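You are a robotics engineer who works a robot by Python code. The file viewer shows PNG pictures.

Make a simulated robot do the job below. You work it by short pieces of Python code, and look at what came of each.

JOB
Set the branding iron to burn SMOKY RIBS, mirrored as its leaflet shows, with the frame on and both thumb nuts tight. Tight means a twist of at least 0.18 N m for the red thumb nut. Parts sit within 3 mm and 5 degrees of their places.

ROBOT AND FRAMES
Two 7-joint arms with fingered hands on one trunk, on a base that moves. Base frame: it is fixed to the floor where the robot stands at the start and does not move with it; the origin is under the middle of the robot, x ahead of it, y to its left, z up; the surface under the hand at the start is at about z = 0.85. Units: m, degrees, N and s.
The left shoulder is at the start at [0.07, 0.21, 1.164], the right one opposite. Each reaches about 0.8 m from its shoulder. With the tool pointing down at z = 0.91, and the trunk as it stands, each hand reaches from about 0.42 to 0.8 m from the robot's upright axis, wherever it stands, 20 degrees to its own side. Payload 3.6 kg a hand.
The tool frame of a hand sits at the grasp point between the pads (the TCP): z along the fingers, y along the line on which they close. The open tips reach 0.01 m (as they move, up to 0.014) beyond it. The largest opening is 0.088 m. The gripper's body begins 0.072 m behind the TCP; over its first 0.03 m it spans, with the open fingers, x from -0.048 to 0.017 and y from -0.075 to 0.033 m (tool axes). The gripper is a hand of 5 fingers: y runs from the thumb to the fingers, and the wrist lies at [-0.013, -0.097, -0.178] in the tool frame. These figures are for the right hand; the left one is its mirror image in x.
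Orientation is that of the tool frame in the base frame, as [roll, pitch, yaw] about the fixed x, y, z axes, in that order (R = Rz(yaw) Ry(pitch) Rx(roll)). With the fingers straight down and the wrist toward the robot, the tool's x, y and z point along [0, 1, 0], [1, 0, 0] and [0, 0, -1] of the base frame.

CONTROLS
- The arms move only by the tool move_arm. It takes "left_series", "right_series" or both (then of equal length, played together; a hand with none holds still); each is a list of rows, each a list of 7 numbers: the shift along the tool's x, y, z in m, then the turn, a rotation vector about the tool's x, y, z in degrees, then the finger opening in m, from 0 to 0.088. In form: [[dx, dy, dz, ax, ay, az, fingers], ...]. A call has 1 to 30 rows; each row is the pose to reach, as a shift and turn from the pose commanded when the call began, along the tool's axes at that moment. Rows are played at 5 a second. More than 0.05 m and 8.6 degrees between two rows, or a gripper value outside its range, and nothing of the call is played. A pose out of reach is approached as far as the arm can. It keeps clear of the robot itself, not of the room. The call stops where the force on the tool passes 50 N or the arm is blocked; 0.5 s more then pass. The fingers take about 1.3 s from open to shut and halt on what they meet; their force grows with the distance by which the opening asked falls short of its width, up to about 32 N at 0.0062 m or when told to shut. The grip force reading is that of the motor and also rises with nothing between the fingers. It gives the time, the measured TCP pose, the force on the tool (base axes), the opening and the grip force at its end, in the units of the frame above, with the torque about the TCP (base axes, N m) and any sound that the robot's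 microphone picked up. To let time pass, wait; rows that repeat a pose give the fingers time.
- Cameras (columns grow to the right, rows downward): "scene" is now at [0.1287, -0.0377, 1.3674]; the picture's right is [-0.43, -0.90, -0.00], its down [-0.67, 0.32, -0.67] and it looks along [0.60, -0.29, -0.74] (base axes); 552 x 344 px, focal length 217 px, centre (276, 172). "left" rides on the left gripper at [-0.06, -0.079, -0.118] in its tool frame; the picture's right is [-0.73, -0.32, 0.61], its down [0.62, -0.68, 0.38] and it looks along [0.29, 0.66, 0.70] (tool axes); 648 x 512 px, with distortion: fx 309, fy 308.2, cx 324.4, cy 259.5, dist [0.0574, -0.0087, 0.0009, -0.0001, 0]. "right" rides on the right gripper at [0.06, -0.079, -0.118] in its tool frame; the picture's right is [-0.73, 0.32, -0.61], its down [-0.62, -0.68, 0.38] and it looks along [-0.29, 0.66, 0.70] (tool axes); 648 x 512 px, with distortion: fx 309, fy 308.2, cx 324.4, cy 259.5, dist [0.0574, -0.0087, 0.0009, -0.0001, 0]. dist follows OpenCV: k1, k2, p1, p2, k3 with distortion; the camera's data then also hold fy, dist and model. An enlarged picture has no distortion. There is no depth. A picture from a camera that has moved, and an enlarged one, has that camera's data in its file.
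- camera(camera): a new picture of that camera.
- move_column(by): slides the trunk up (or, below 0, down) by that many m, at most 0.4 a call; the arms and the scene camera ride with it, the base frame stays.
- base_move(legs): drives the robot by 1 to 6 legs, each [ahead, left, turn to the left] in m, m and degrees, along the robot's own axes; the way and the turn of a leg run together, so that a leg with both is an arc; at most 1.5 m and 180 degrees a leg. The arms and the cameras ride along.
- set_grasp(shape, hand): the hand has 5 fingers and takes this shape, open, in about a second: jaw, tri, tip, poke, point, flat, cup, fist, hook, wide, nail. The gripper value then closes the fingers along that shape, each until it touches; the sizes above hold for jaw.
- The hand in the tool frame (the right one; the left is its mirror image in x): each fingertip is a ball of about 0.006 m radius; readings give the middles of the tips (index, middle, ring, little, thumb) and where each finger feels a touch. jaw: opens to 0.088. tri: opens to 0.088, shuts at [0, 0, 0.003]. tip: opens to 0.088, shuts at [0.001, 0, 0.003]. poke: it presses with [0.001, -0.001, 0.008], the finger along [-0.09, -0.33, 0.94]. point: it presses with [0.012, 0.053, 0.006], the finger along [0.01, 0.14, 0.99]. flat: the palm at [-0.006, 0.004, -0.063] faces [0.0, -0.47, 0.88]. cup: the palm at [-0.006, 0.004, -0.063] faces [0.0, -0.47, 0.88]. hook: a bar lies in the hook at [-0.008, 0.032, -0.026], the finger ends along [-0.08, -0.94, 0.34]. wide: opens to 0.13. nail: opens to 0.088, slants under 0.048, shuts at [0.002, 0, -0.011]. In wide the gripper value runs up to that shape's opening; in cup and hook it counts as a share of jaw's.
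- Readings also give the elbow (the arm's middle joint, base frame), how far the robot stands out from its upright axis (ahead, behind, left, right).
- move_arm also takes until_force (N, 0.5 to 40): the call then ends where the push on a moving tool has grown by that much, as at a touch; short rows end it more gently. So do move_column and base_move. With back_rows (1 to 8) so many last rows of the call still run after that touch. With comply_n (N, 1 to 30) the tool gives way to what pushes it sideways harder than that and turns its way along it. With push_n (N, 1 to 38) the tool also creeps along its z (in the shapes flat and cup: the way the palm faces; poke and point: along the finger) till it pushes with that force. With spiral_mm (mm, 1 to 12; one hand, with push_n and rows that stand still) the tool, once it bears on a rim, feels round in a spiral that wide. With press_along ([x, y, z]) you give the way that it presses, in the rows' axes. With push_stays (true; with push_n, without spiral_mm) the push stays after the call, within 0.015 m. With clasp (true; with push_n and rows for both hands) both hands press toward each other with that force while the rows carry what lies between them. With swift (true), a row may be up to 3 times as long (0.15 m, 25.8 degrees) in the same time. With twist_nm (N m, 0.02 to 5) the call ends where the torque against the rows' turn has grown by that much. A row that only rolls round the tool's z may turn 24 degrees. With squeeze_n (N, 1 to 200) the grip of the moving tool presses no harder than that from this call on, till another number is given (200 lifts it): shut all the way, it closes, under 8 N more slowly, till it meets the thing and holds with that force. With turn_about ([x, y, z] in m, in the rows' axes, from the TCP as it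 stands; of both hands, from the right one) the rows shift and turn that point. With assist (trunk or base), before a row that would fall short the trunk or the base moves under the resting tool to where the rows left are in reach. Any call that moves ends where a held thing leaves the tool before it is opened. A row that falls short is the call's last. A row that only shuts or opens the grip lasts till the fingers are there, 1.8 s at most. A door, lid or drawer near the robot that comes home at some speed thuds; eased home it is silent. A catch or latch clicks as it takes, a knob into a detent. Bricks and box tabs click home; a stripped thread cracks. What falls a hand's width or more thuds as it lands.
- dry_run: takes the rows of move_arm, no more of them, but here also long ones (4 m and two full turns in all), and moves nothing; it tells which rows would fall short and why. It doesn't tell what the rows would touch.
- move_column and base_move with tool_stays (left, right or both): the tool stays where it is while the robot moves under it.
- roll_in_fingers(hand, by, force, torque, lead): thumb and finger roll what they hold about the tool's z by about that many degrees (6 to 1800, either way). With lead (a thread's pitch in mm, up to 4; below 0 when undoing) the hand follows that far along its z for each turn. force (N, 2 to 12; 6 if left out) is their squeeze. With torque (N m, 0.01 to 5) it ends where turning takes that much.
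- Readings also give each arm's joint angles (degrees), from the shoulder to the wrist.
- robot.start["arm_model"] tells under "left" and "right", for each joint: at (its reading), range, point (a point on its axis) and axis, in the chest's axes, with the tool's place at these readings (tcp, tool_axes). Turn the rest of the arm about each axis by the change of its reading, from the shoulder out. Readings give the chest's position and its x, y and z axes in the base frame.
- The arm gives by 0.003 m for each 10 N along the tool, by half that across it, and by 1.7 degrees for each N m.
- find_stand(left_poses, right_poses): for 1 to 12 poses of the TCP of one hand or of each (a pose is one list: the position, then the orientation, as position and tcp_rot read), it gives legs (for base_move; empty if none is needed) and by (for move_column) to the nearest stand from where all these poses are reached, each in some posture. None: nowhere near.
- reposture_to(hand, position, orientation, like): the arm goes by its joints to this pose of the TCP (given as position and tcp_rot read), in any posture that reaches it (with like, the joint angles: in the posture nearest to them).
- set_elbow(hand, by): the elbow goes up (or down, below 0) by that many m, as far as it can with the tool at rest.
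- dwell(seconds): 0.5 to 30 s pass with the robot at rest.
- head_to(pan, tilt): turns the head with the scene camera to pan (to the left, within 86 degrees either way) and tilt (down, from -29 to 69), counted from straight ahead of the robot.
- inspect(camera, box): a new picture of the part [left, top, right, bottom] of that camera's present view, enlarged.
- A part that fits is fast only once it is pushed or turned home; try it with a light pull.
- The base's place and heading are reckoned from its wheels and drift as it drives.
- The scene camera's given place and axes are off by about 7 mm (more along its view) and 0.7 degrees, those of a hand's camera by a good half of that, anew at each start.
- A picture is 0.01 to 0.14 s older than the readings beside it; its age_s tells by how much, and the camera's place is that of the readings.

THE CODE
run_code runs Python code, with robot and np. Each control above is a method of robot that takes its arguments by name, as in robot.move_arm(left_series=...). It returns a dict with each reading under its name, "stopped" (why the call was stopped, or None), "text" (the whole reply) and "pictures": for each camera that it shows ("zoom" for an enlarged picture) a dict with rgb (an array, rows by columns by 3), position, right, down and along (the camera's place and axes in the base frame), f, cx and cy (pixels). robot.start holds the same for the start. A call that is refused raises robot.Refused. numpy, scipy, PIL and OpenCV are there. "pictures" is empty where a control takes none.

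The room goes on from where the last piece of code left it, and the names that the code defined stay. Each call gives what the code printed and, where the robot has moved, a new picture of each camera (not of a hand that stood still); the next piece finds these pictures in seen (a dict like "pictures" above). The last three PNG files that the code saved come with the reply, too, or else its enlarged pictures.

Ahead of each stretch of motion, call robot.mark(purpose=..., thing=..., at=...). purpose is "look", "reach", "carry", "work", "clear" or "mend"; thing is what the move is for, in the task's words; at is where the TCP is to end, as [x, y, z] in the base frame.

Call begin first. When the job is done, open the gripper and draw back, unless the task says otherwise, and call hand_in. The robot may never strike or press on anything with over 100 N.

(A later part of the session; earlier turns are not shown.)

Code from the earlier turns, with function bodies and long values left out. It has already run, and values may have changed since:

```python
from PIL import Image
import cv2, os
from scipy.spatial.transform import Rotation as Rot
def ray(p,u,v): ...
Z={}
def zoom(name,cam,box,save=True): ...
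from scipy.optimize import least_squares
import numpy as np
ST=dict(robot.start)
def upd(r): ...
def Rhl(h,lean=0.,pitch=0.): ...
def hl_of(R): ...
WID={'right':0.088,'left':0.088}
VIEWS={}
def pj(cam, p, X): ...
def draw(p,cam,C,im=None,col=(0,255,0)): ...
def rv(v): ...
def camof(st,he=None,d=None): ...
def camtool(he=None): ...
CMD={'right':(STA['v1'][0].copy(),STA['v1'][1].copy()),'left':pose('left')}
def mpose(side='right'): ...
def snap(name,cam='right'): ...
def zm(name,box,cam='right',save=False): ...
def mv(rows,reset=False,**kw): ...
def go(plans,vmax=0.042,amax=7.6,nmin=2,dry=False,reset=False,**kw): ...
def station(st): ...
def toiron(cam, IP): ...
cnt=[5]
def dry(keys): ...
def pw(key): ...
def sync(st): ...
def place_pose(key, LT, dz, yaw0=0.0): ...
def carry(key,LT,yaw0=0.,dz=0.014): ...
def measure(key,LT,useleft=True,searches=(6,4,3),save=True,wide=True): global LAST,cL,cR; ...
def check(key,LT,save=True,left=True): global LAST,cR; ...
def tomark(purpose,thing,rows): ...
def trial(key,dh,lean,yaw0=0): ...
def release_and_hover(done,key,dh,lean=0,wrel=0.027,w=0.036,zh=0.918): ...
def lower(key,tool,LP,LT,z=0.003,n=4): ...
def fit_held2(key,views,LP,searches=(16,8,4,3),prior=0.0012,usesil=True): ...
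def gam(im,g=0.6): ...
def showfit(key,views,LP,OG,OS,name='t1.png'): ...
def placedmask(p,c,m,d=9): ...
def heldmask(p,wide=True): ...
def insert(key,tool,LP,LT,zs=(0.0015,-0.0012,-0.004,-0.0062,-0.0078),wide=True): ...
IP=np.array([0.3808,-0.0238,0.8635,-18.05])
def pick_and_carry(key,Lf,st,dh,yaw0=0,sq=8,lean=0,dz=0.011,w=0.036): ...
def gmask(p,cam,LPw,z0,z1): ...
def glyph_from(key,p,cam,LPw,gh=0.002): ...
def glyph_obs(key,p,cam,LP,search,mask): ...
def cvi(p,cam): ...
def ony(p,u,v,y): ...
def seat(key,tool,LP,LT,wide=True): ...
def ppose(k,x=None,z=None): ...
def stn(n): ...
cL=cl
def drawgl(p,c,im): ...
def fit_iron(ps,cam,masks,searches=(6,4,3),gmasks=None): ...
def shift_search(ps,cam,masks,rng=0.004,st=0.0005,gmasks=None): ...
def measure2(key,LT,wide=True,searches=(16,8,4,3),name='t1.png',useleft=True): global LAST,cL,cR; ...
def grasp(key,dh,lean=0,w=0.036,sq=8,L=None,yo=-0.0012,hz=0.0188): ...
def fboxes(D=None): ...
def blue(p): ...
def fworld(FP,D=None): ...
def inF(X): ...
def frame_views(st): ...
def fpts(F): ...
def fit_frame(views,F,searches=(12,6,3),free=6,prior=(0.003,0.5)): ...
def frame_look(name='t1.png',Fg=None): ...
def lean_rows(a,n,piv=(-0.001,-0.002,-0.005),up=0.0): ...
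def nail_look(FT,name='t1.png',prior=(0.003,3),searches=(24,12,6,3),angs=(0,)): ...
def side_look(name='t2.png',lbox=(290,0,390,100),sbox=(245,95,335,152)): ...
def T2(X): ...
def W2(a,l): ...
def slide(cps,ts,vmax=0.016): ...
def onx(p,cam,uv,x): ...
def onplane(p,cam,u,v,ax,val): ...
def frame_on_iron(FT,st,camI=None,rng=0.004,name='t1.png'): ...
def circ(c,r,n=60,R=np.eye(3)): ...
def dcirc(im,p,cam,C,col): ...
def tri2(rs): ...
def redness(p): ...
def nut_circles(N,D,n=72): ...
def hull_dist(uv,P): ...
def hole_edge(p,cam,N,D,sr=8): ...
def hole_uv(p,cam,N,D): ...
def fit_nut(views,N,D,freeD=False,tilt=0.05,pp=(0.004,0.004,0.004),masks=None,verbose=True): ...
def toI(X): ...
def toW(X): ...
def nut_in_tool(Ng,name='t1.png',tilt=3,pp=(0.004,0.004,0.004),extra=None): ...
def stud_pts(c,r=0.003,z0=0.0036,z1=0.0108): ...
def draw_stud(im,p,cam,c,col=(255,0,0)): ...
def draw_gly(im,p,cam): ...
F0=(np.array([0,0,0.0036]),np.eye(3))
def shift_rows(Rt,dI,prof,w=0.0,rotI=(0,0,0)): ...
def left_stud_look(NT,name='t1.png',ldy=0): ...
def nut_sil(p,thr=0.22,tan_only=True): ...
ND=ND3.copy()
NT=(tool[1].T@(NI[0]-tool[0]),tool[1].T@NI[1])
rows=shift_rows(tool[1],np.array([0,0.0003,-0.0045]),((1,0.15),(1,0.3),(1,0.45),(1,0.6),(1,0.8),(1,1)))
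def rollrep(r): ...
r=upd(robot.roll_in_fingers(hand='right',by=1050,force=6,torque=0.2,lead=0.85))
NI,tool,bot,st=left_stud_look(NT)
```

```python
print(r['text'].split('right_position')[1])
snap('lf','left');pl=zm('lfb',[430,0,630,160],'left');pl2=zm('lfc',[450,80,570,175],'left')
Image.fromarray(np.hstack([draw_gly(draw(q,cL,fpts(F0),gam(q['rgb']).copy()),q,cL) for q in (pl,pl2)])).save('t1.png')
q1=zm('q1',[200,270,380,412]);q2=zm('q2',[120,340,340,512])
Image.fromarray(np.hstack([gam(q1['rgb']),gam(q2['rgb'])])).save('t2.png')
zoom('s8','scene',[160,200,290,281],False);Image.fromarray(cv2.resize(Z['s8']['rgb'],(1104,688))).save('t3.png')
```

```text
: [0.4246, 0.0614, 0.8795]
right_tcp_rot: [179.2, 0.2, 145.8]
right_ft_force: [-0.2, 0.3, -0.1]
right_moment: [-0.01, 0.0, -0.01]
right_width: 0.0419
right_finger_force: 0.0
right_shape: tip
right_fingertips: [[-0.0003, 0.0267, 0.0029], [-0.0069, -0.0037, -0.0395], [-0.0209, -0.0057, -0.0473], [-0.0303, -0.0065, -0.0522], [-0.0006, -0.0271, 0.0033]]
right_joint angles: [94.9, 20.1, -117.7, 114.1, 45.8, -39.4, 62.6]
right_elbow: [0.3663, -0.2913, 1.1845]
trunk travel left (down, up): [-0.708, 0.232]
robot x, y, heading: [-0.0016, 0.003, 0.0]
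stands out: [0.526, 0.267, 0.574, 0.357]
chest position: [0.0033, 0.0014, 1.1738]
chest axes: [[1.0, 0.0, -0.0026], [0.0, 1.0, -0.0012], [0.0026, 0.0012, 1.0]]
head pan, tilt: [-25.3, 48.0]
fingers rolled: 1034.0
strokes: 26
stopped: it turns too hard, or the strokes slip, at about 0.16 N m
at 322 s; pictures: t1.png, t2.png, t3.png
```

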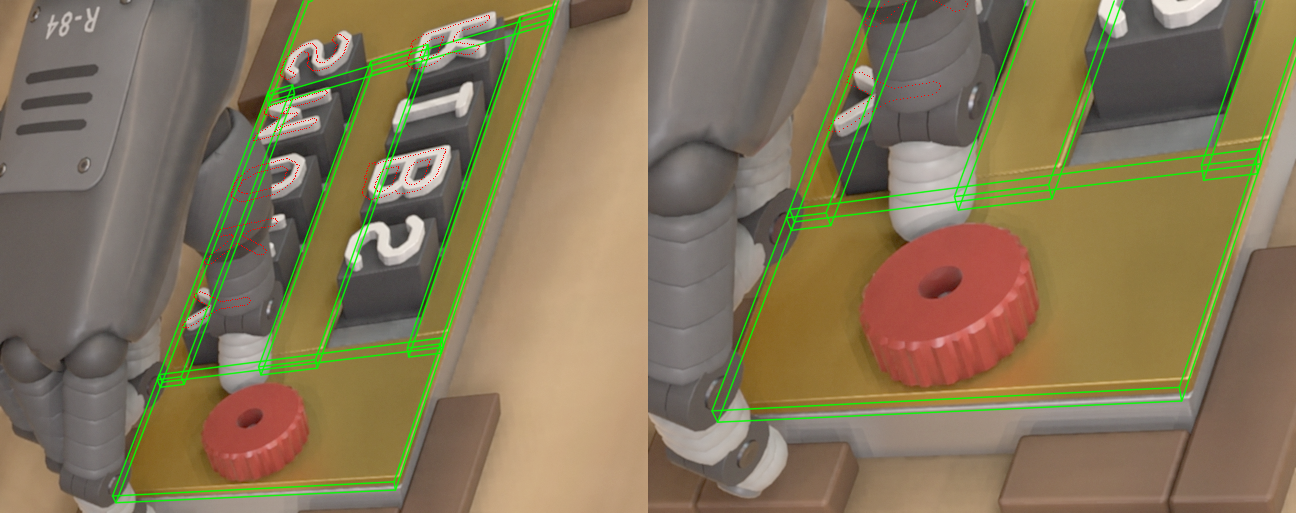

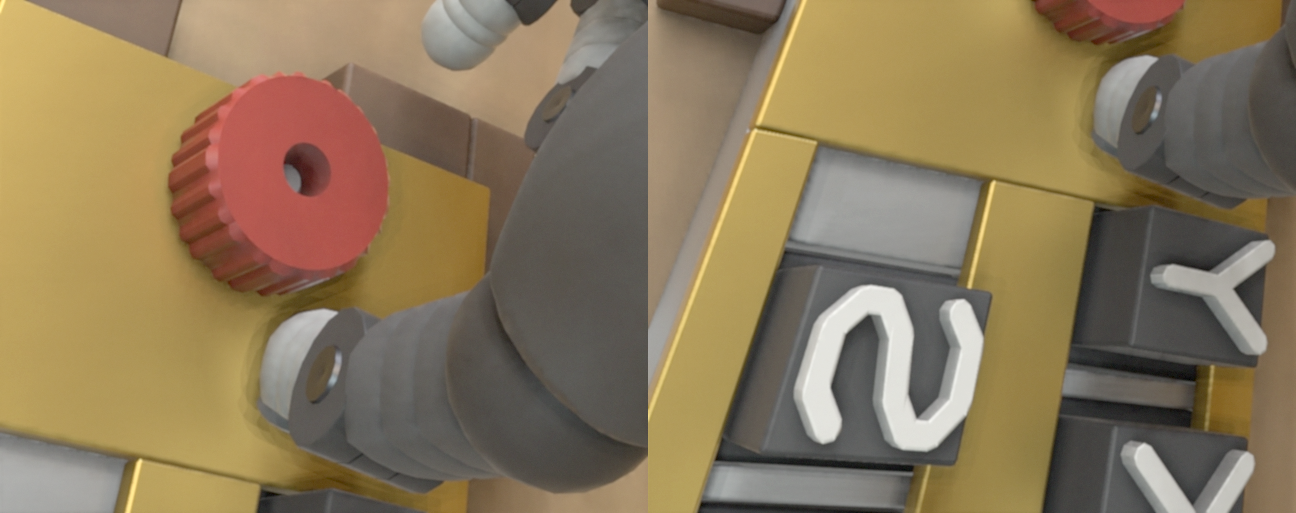

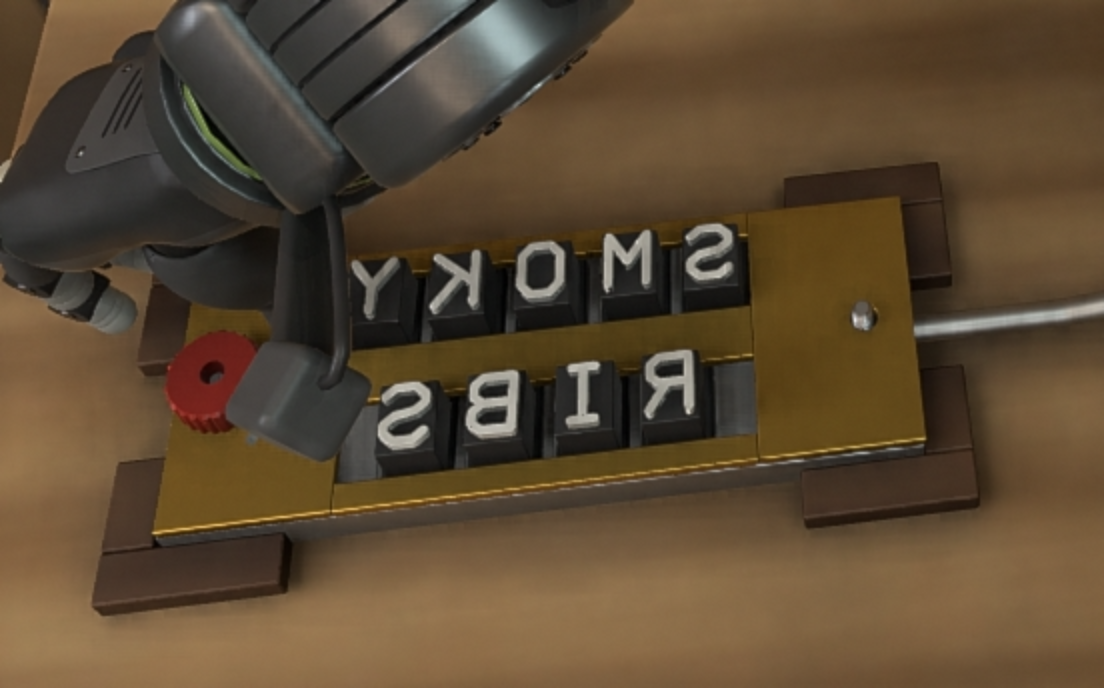

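```python
camc=(tool[0]+tool[1]@camtool()[0],tool[1]@camtool()[1])
hz=zm('hz',[268,303,304,331]);snap('lf','left');uv=pj(cL,dict(VIEWS['lf']),NI[0][None])[0];print(uv);hl=zm('hl',[492,122,522,146],'left')
ims=[]
for q,c in ((hz,camc),(hl,cL)):
    im=gam(q['rgb']).copy();dcirc(im,q,c,circ(NI[0],ND[2]),(0,255,255))
    for d,col in ((0.0044,(0,255,0)),(0.0063,(0,0,255))): dcirc(im,q,c,circ(NI[0]-[0,0,d],0.0025),col)
    ims+= [im]
Image.fromarray(np.vstack([np.hstack(ims),np.hstack([gam(hz['rgb']),gam(hl['rgb'])])])).save('t1.png')
nl2=zm('nl2',[478,112,538,160],'left');Image.fromarray(gam(nl2['rgb'])).save('t2.png')
```

```text
[503.0732 132.7565]
at 322 s; pictures: t1.png, t2.png
```

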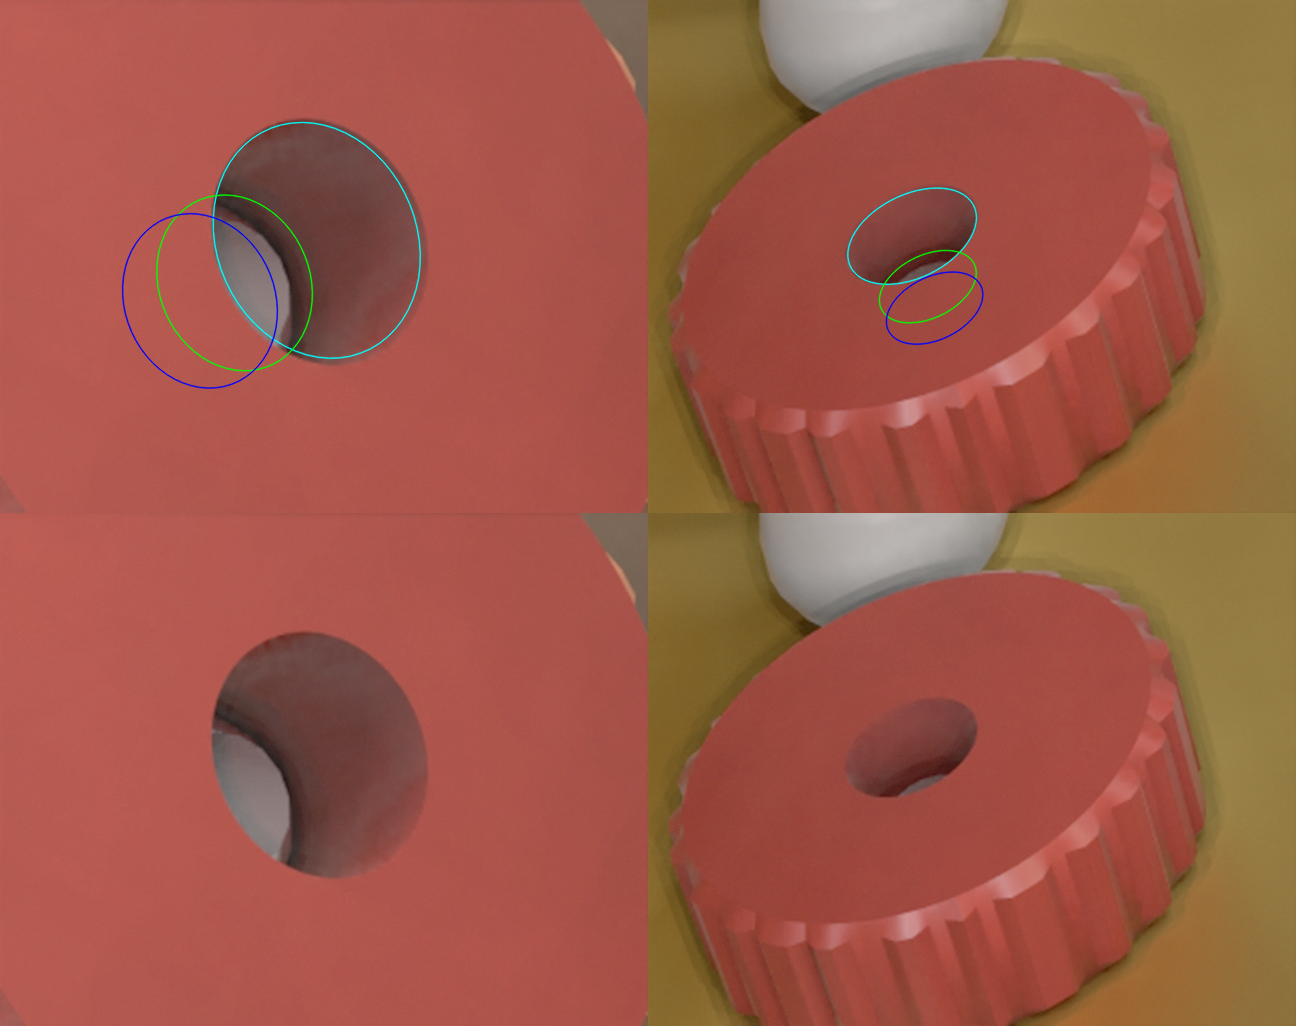

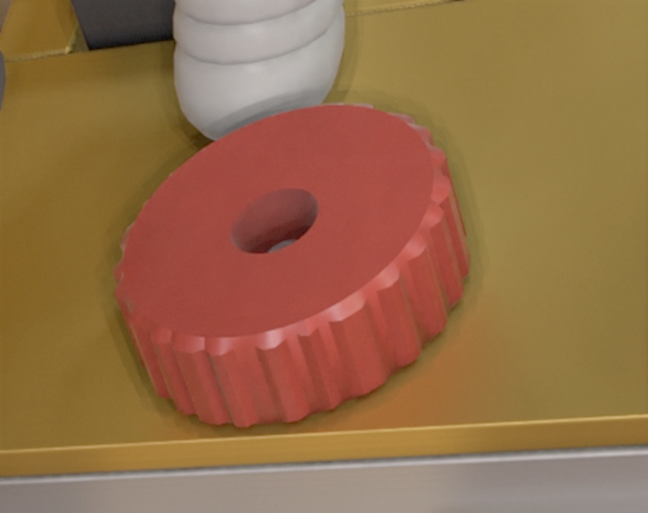

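```python
NTl=tool[1].T@(NI[0]-tool[0])
p,R=CMD['right'];NWl=p+R@NTl;print('nut top world',NWl)
h0=hl_of(R)[0];hT=58
Rt=Rhl(hT,0);tg=NWl-Rt@np.array([0.0,0.0008,-0.0008]);print(tg)
keys=[(0.5,p[0]+0.1*(tg[0]-p[0]),p[1]+0.1*(tg[1]-p[1]),p[2]+0.014,h0,0,0.042),(1,tg[0],tg[1],0.901,hT,0,0.042)]
robot.mark(purpose='mend',thing='left thumb nut, new grip with three fingers',at=[float(x) for x in tg])
r=go(keys,vmax=0.012)
r=upd(robot.set_grasp(shape='tri',hand='right'));WID['right']=0.088;print(ST['right_fingertips'],ST['right_width'])
tp,tR=CMD['right']
NT,st,a,ims=nut_in_tool((tR.T@(NWl-tp),tR.T),tilt=0.2,pp=(0.004,0.004,0.002))
```

```text
nut top world [0.4084 0.0612 0.8803]
[0.408  0.0605 0.8795]
right meas-pred mm [-0.4 -1.5 -1.5] deg [-0.38 -0.23  0.3 ]
 t 325.1 stop: None | pos [0.4076, 0.059, 0.8995] [-179.8, 0.4, 148.3] F [-0.7, -0.4, 0.8] M [-0.02, 0.01, 0.05] w 0.0418 gf 0.0 q [98.5, 20.7, -117.2, 118.2, 50.0, -40.4, 60.6]
[[0.0072, 0.0471, 0.003], [-0.0079, 0.0455, 0.0037], [-0.0209, -0.0057, -0.0473], [-0.0303, -0.0065, -0.0522], [-0.0002, -0.0498, 0.0014]] 0.0793
  nut fit n [262] [37] rms 0.79 top mm [ 0.49  2.01 20.13] axis [-0.008 -0.003 -1.   ] D [12.86 11.45  3.29]
  tips mm [[7.2, 47.1, 3.0], [-0.2, -49.8, 1.4]] mid [ 3.5 -1.3  2.2]
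at 326 s; pictures: scene, right, t1.png
```

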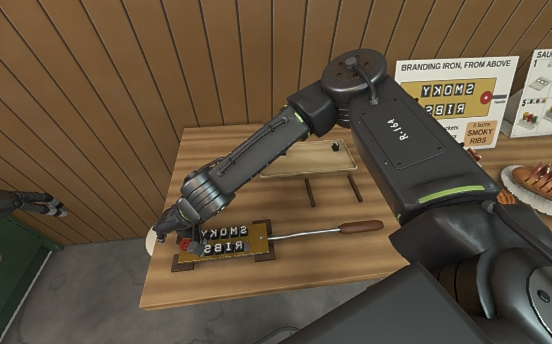

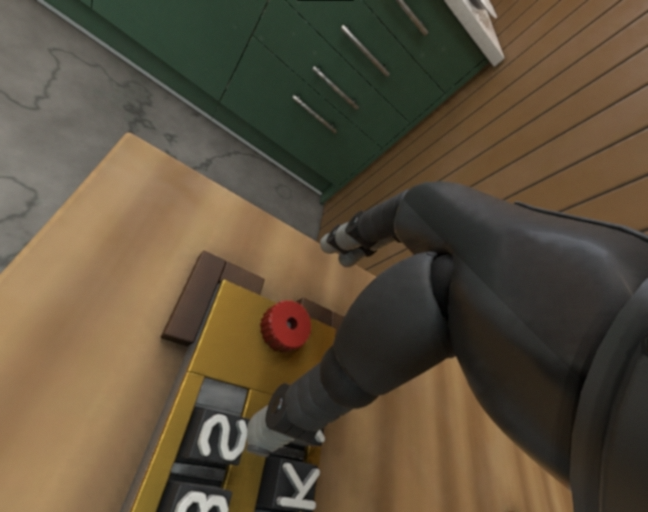

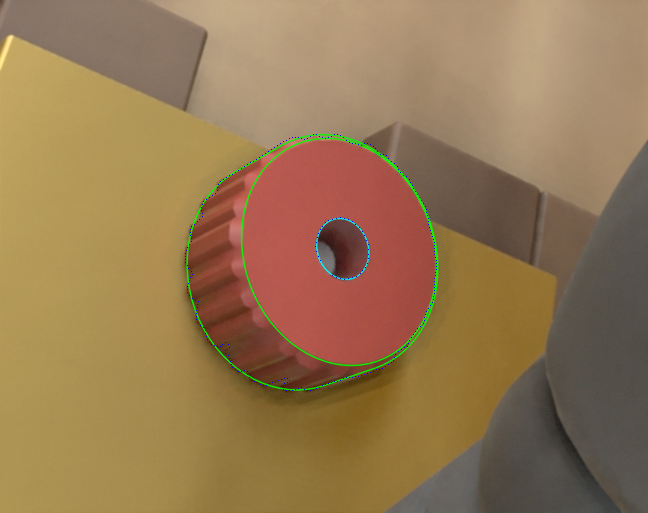

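```python
d=np.array([0.0005,0.0012,0.0204])
rows={'right_series':[[*map(float,d*[a,a,b]),0,0,0,w] for a,b,w in ((0.3,0.02,0.072),(0.6,0.06,0.057),(0.9,0.15,0.044),(1,0.3,0.037),(1,0.55,0.037),(1,0.8,0.037),(1,1,0.037))]}
tomark('reach','left thumb nut',rows)
r=mv(rows,until_force=4)
print(ST['right_fingertips'])
NT,st,a,ims=nut_in_tool((NT[0]-d,NT[1]),tilt=0.2,pp=(0.004,0.004,0.001))
pl2=zm('lfc',[450,80,570,175],'left');Image.fromarray(gam(pl2['rgb'])).save('t2.png')
```

```text
right meas-pred mm [ 0.3 -0.5  0.3] deg [-0.19 -0.12  0.15]
 t 329.5 stop: None | pos [0.4084, 0.0605, 0.8801] [-179.8, 0.4, 148.3] F [-0.6, 0.0, 0.4] M [-0.01, 0.0, 0.02] w 0.0372 gf 0.0 q [95.2, 20.1, -117.6, 116.4, 46.8, -40.3, 61.1]
[[0.0066, 0.025, 0.0027], [-0.0067, 0.0253, 0.0032], [-0.0213, -0.0058, -0.046], [-0.0305, -0.0075, -0.0511], [-0.0002, -0.025, 0.0031]]
  nut fit n [288] [38] rms 0.86 top mm [-0.02 -0.12  0.55] axis [-0.012 -0.006 -1.   ] D [12.86 11.45  3.29]
  tips mm [[6.6, 25.0, 2.7], [-0.2, -25.0, 3.1]] mid [3.2 0.  2.9]
at 330 s; pictures: scene, right, t1.png, t2.png
```

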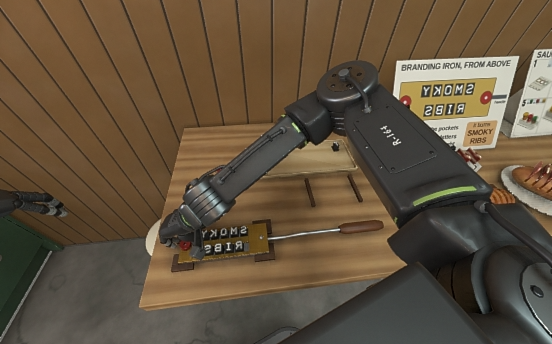

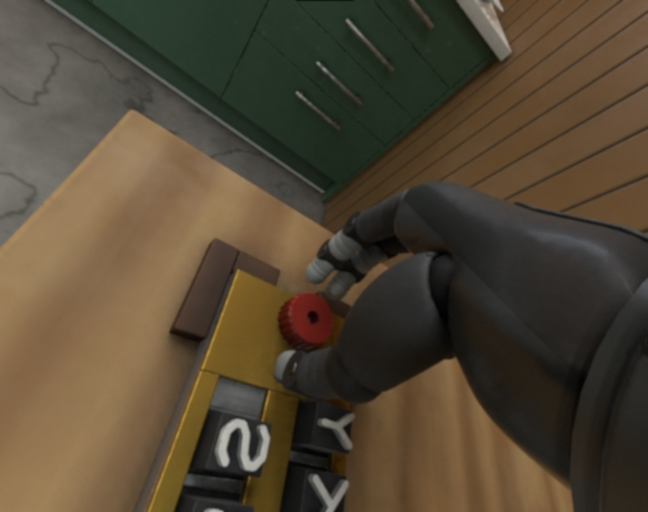

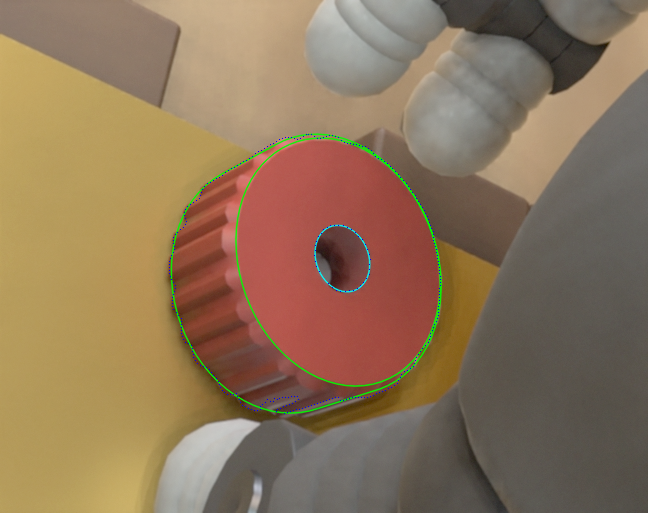

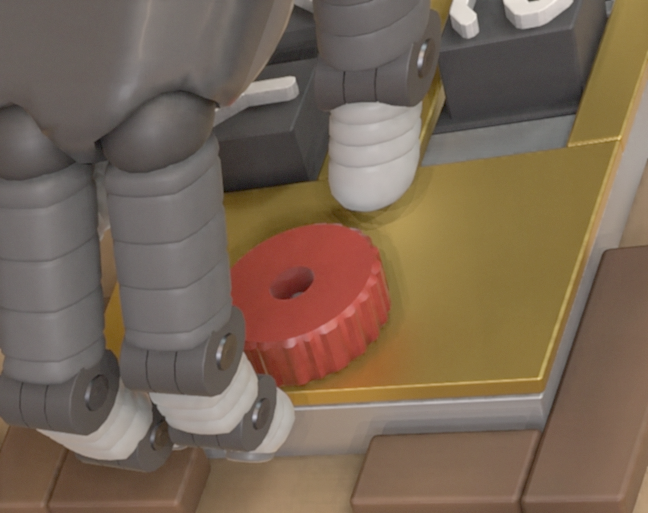

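```python
d=np.array([0.0,-0.0005,0.0016])
rows={'right_series':[[*map(float,d),0,0,0,0.033],[*map(float,d),0,0,0,0.0]]}
r=mv(rows,squeeze_n=22)
print(ST['right_fingertips'])
NT,st,a,ims=nut_in_tool((NT[0]-d,NT[1]),tilt=0.2,pp=(0.004,0.004,0.001))
pl2=zm('lfc',[450,80,570,175],'left');Image.fromarray(gam(pl2['rgb'])).save('t2.png')
```

```text
right meas-pred mm [ 1.9 -0.5  0.5] deg [-0.13 -0.08 -0.  ]
 t 331.3 stop: None | pos [0.4098, 0.0599, 0.8788] [-179.8, 0.4, 148.2] F [1.0, -0.9, -0.1] M [0.03, -0.05, 0.0] w 0.0168 gf 16.5 q [94.9, 20.2, -117.7, 116.3, 46.3, -40.2, 61.2]
   ['right_touch: [[0.0071, 0.0124, 0.0031], [-0.0072, 0.0098, 0.0055], -, -, [0.0003, -0.0119, 0.0016]]']
[[0.0083, 0.015, 0.0029], [-0.01, 0.0118, 0.0032], [-0.0211, -0.0065, -0.0512], [-0.0298, -0.0058, -0.0561], [-0.0008, -0.0151, 0.0014]]
  nut fit n [123] [35] rms 0.79 top mm [ 1.2   0.63 -1.32] axis [-0.014 -0.005 -1.   ] D [12.86 11.45  3.29]
  tips mm [[8.3, 15.0, 2.9], [-0.8, -15.1, 1.4]] mid [ 3.8 -0.1  2.2]
at 331 s; pictures: scene, right, t1.png, t2.png
```

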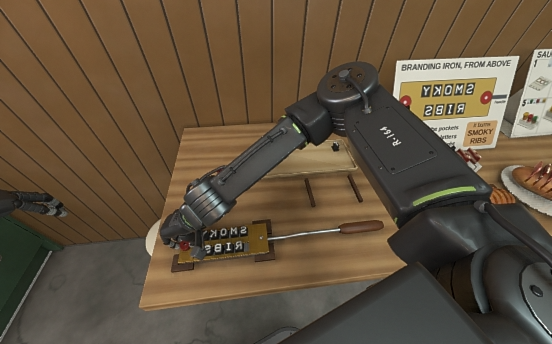

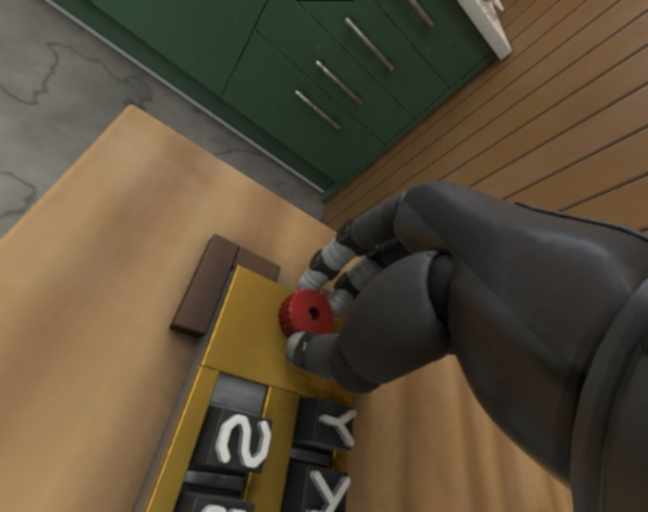

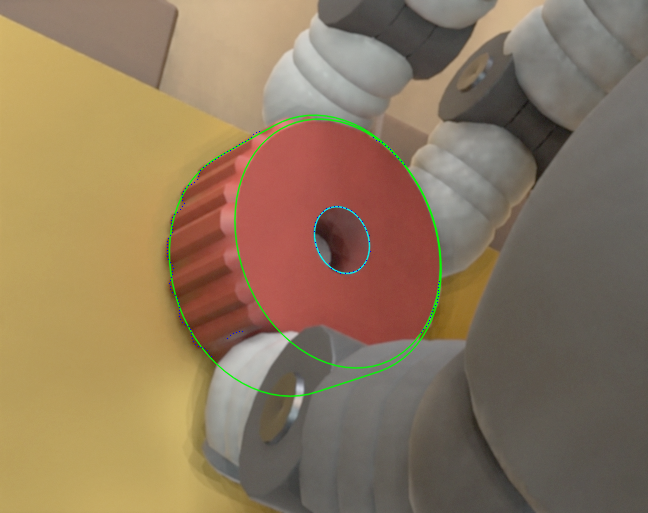

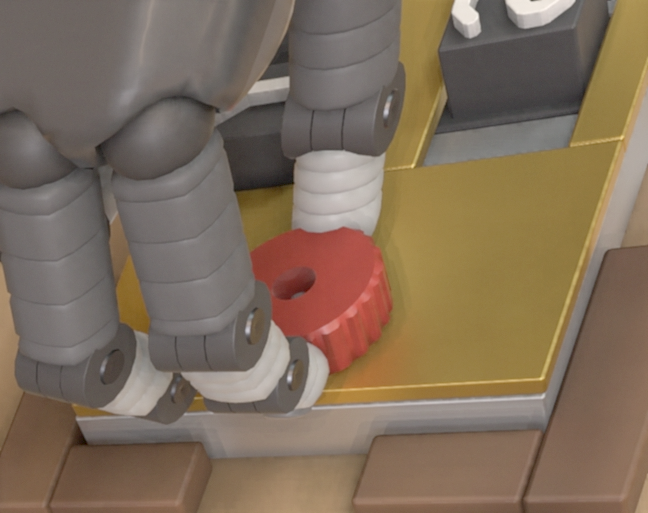

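```python
def twist_rows(piv,ang,step,lead=0.001):
    n=int(np.ceil(abs(ang)/step));rows=[];piv=np.array([piv[0],piv[1],0.])
    for k in range(1,n+1):
        a=ang*k/n;R=Rot.from_euler('z',a,degrees=True).as_matrix();t=piv-R@piv
        rows.append([float(t[0]),float(t[1]),float(lead*a/360),0.,0.,float(a),0.0])
    return {'right_series':rows}
ref=zm('ref',[478,112,538,160],'left')
robot.mark(purpose='work',thing='left thumb nut, tighten',at=[float(x) for x in CMD['right'][0]])
r=mv(twist_rows(NT[0],36,2.0),twist_nm=0.25)
print(ST['right_fingertips'])
NT,st,a,ims=nut_in_tool(NT,tilt=0.2,pp=(0.004,0.004,0.001))
now=zm('now',[478,112,538,160],'left');Image.fromarray(np.hstack([gam(ref['rgb']),gam(now['rgb'])])).save('t2.png')
```

```text
right meas-pred mm [-0.7  0.  -0.1] deg [-0.12  0.12  0.6 ]
 t 337.3 stop: None | pos [0.4069, 0.0601, 0.8782] [-179.9, 0.4, 112.8] F [1.0, 2.5, -0.4] M [0.05, -0.06, 0.22] w 0.0161 gf 21.6 q [89.0, 14.2, -112.0, 119.2, 38.8, -72.1, 97.0]
   ['right_touch: [[0.0069, 0.0122, 0.0023], [-0.0046, 0.0122, 0.0046], -, -, [-0.0005, -0.0118, 0.0024]]']
[[0.0091, 0.0144, 0.0033], [-0.0061, 0.0155, 0.0024], [-0.0211, -0.0044, -0.0549], [-0.0304, -0.0044, -0.0585], [-0.0003, -0.0147, 0.0017]]
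  nut fit n [114] [30] rms 0.67 top mm [ 0.3   0.49 -1.47] axis [-0.018 -0.005 -1.   ] D [12.86 11.45  3.29]
  tips mm [[9.1, 14.4, 3.3], [-0.3, -14.7, 1.7]] mid [ 4.4 -0.1  2.5]
at 337 s; pictures: scene, right, t1.png, t2.png
```

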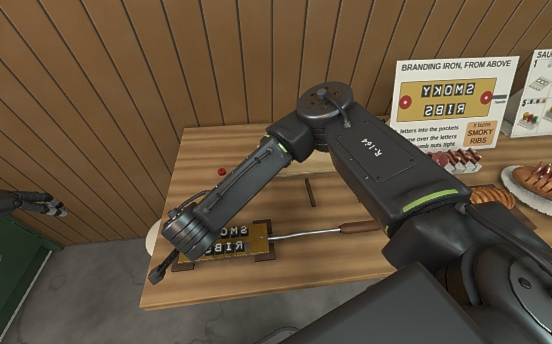

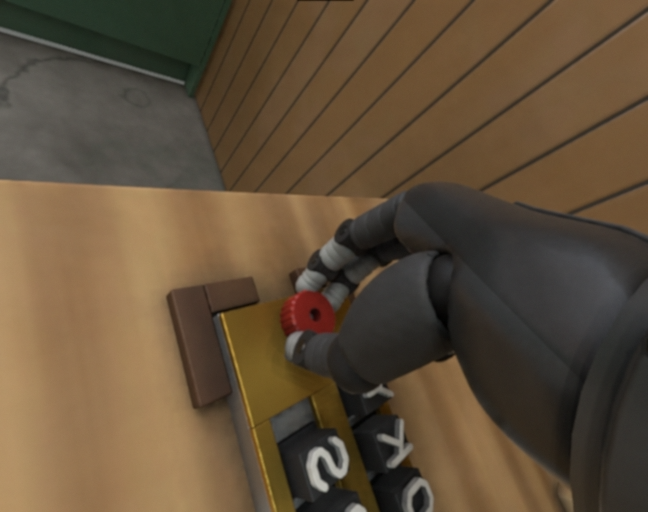

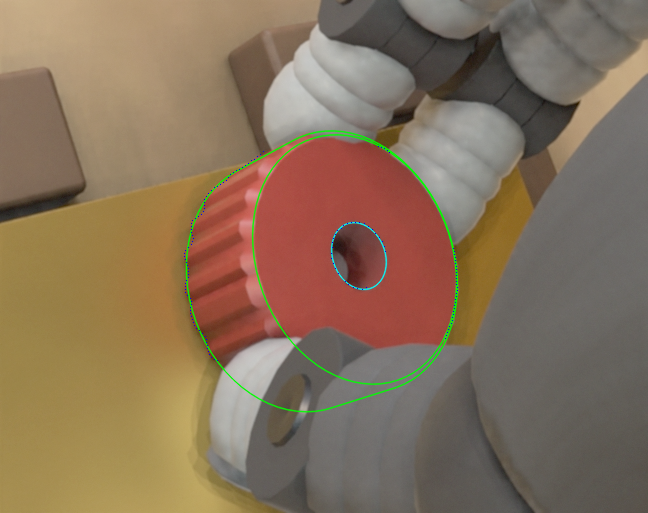

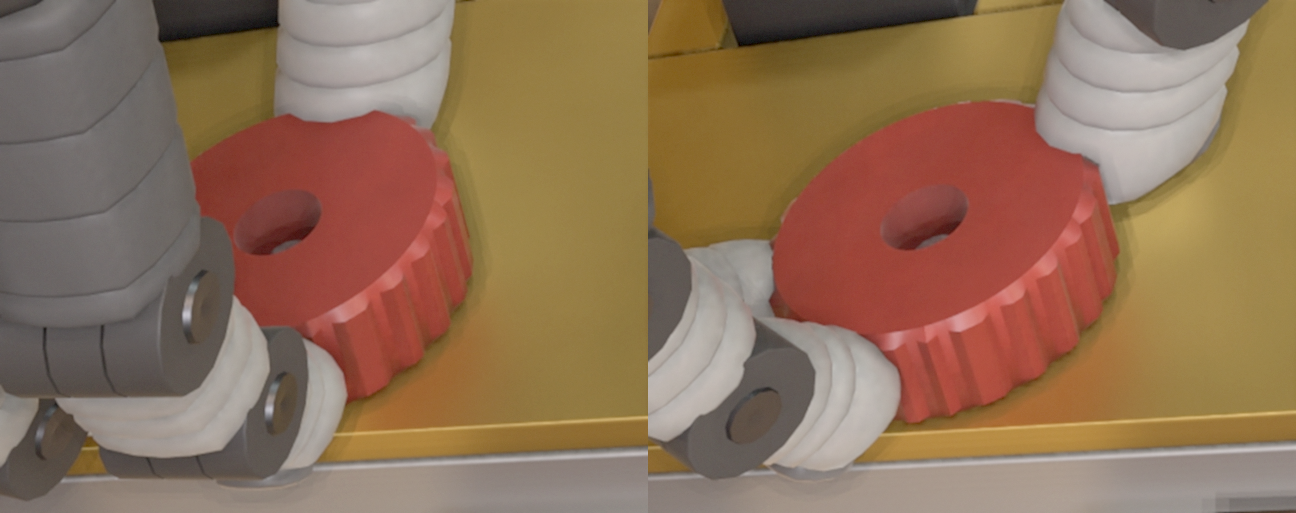

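```python
r=upd(robot.dwell(seconds=0.6));print([l for l in r['text'].split('\n') if l.startswith('right_') and ('force' in l or 'moment' in l or 'torque' in l)],[l for l in r['text'].split('\n') if 'mean' in l])
d=robot.dry_run(**twist_rows(NT[0],24,2.0));print(d['text'].split('\nright fingertips')[0])
print(robot.start['arm_model']['right'] if 0 else [j['range'] for j in robot.start['arm_model']['right']['joints']] if 'joints' in robot.start['arm_model']['right'] else robot.start['arm_model']['right'])
```

```text
['right_ft_force: [1.3, 1.8, 0.0]', 'right_mean force: [1.2, 2.9, 0.01]', 'right_moment: [0.04, -0.04, 0.23]', 'right_finger_force: 21.4'] ['left_mean force: [0.33, 0.02, 0.2]', 'right_mean force: [1.2, 2.9, 0.01]']
every row is in reach
{'at': [38.15, 126.64, -26.36, 130.65, 107.68, -49.77, 24.92], 'range': [[-66.0, 170.0], [-23.0, 147.0], [-147.0, 147.0], [2.0, 144.0], [-164.0, 164.0], [-81.0, 81.0], [-172.0, 172.0]], 'point': [[0.0679, -0.141, 0.0004], [0.0679, -0.2089, 0.0005], [0.0339, -0.2827, 0.0437], [-0.0186, -0.4626, 0.1526], [0.0786, -0.4554, 0.1592], [0.2651, -0.3917, 0.1399], [0.2983, -0.3918, 0.0961]], 'axis': [[0.0, -1.0, 0.0012], [-0.7853, -0.0007, -0.6191], [-0.3695, -0.8018, 0.4696], [-0.0965, 0.5358, 0.8388], [0.9419, 0.3215, -0.097], [0.3358, -0.9066, 0.2557], [0.604, -0.0011, -0.797]], 'slides': [False, False, False, False, False, False, False], 'tcp': [0.3625, -0.3793, -0.0376], 'tool_axes': [[0.0, 1.0, -0.0014], [1.0, 0.0, 0.0027], [0.0027, -0.0014, -1.0]]}
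at 338 s; pictures: scene
```

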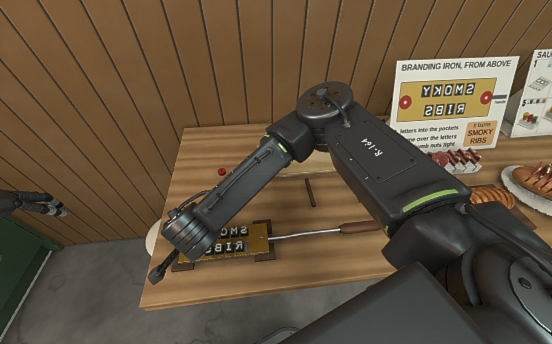

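```python
ref=zm('ref',[478,112,538,160],'left')
r=mv(twist_rows(NT[0],18,2.0),twist_nm=0.06)
print(ST['right_fingertips'])
NT,st,a,ims=nut_in_tool(NT,tilt=0.2,pp=(0.004,0.004,0.001))
now=zm('now',[478,112,538,160],'left');Image.fromarray(np.hstack([gam(ref['rgb']),gam(now['rgb'])])).save('t2.png')
```

```text
right meas-pred mm [-0.4 -0.1 -0.2] deg [-0.04  0.43  8.78]
 t 339.6 stop: stopped in row 6 (right hand): the torque grew by the amount asked; the commanded pose is now the measured one | pos [0.4069, 0.0601, 0.8781] [-179.7, 0.3, 103.1] F [1.7, 2.4, -1.1] M [0.01, -0.03, 0.26] w 0.0162 gf 22.1 q [94.3, 9.0, -115.8, 118.2, 43.3, -75.1, 110.1]
   ['stopped in row 6 (right hand): the torque grew by the amount asked; the commanded pose is now the measured one', 'right_touch: [[0.0071, 0.0124, 0.0035], [-0.0063, 0.0121, 0.0035], -, -, [0.0003, -0.0123, 0.0016]]']
[[0.0091, 0.0144, 0.0033], [-0.0067, 0.0147, 0.0023], [-0.0211, -0.0044, -0.0549], [-0.0304, -0.0044, -0.0585], [-0.0003, -0.0147, 0.0017]]
  nut fit n [100] [32] rms 0.66 top mm [ 0.34  0.56 -1.69] axis [-0.019 -0.004 -1.   ] D [12.86 11.45  3.29]
  tips mm [[9.1, 14.4, 3.3], [-0.3, -14.7, 1.7]] mid [ 4.4 -0.1  2.5]
at 340 s; pictures: scene, right, t1.png, t2.png
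```

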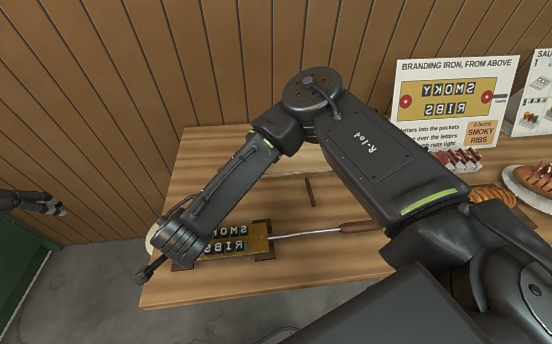

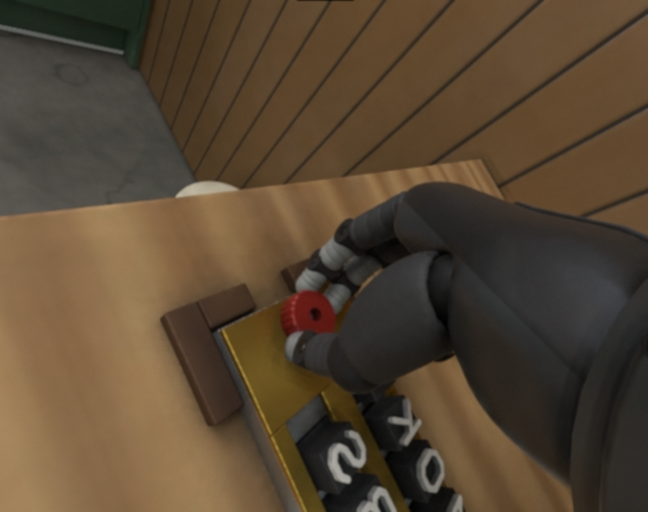

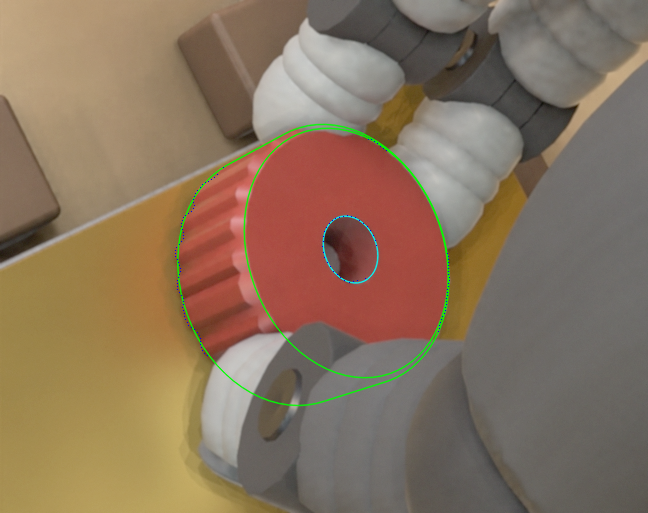

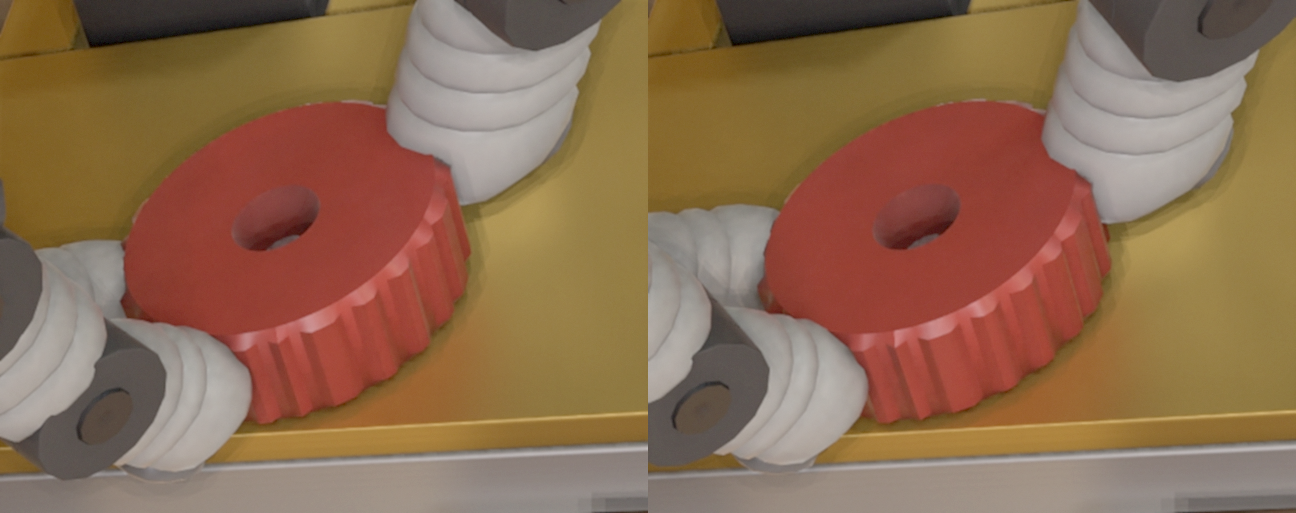

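```python
p,R=CMD['right'];h0=hl_of(R)[0]
robot.mark(purpose='clear',thing='left thumb nut',at=[float(p[0]),float(p[1]),0.903])
r=mv({'right_series':[[0,0,0,0,0,0,0.036]]})
r=go([(0.5,p[0],p[1],p[2]+0.012,h0+1,0,0.038),(1,p[0]+0.004,p[1]-0.002,0.903,h0+6,0,0.042)],vmax=0.012)
cnt[0]+=1;st='w%d'%cnt[0];full=station(st);stA=st
ra=zm('ra',[165,275,355,425]);rb=zm('rb',[235,285,335,364]);la=zm('la',[455,95,565,182],'left');lb=zm('lb',[478,112,538,160],'left')
Image.fromarray(np.vstack([np.hstack([gam(ra['rgb']),gam(rb['rgb'])]),np.hstack([gam(la['rgb']),gam(lb['rgb'])])])).save('t1.png')
```

```text
right meas-pred mm [-0.4 -0.2 -0.1] deg [-0.12  0.08 -0.3 ]
 t 341.3 stop: None | pos [0.4065, 0.0599, 0.878] [-179.6, 0.4, 102.8] F [0.3, -0.6, 0.6] M [-0.01, -0.03, -0.03] w 0.0366 gf 0.0 q [94.2, 8.9, -115.6, 118.1, 43.6, -75.6, 110.2]
right meas-pred mm [0.7 0.  0.2] deg [ 0.25 -0.12  0.  ]
 t 342.9 stop: None | pos [0.4116, 0.0581, 0.9032] [179.8, -0.2, 109.1] F [0.2, 0.0, 0.1] M [0.02, 0.03, -0.04] w 0.0405 gf 0.1 q [98.3, 12.2, -114.6, 120.5, 45.3, -70.2, 103.8]
at 343 s; pictures: scene, right, t1.png
```

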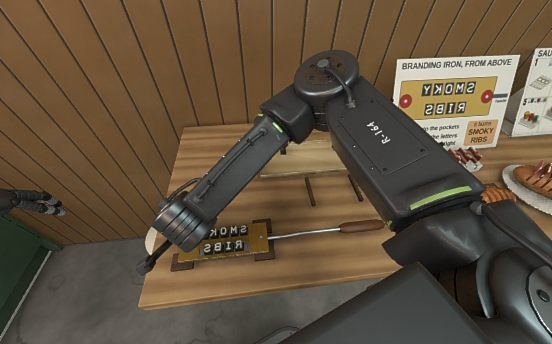

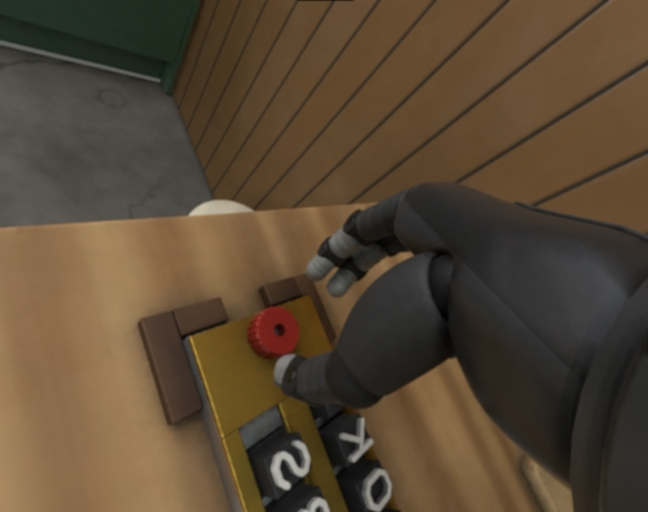

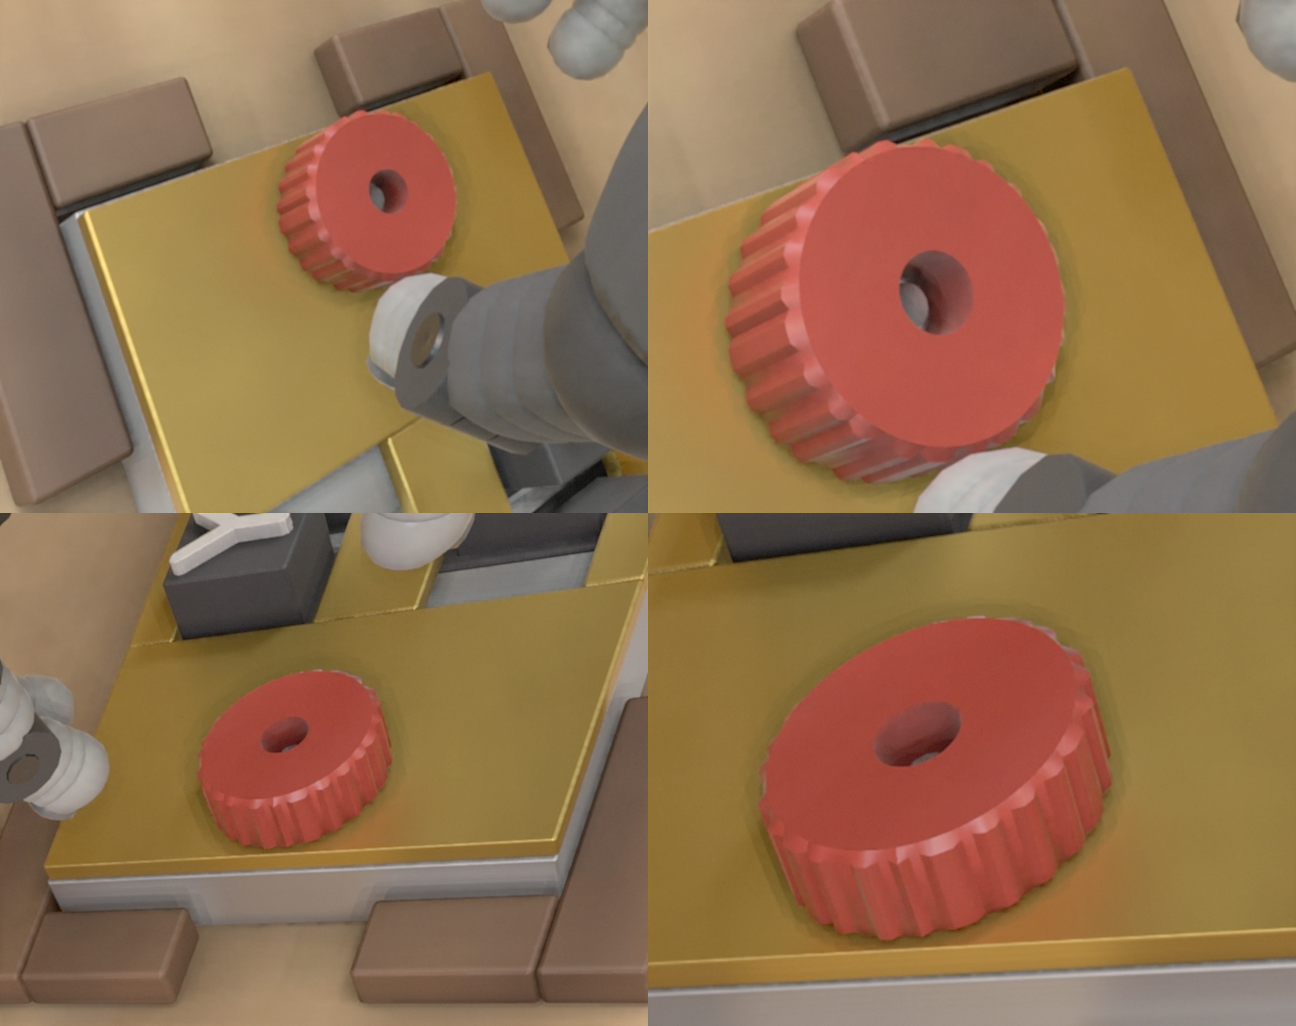

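```python
cA=toiron(camof(stA),IP)
obsA={'nl':((ra,84,213),(la,555,327)),'fl':((ra,491,74),(la,47,350)),'sl':((ra,387,441),(la,418,94)),'nut':((rb,288,292),(lb,269,221))}
def solveA(x):
    c=(cA[0]+x[:3],rv([0,0,x[3]])@cA[1]);return {k:tri2([ray(cvi(o[0][0],c),*o[0][1:]),ray(cvi(o[1][0],cL),*o[1][1:])]) for k,o in obsA.items()},c
def fA(x):
    T,c=solveA(x);return np.r_[[T[k][1][0]/0.00005 for k in T],x[:3]/0.001,x[3]/0.005]
s=least_squares(fA,np.array([1e-5,1e-5,1e-5,0]),x_scale=[.001]*3+[.01]);T,cA2=solveA(s.x);print(s.x)
for k in T: print(k,np.round(T[k][0]*1000,2),np.round(T[k][1][0]*1000,2))
A=np.array([[*T[k][0][:2],1] for k in('nl','fl','sl')]);co=np.linalg.solve(A,[T[k][0][2] for k in('nl','fl','sl')])
print('plane slope',co[:2],'nut top above frame mm',(T['nut'][0][2]-co@[*T['nut'][0][:2],1])*1000)
NI,D4,ims=fit_nut([(rb,cA2),(lb,cL)],(T['nut'][0],np.eye(3)),ND,tilt=1,freeD=True)
Image.fromarray(np.hstack(ims)).save('t1.png')
```

```text
[ 0.0012  0.0006 -0.0009  0.0015]
nl [-38.29 102.27   2.98] 0.02
fl [ 37.09 101.94   3.67] 0.04
sl [-8.41 55.61  3.5 ] 0.02
nut [-0.16 89.03 15.43] 0.04
plane slope [ 0.0092 -0.0053] nut top above frame mm 12.025435375454553
  nut fit n [312, 329] [39, 33] rms 0.86 top mm [-0.19 89.09 15.46] axis [ 0.015 -0.005  1.   ] D [12.85 11.61  3.33]
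at 343 s; pictures: t1.png
```

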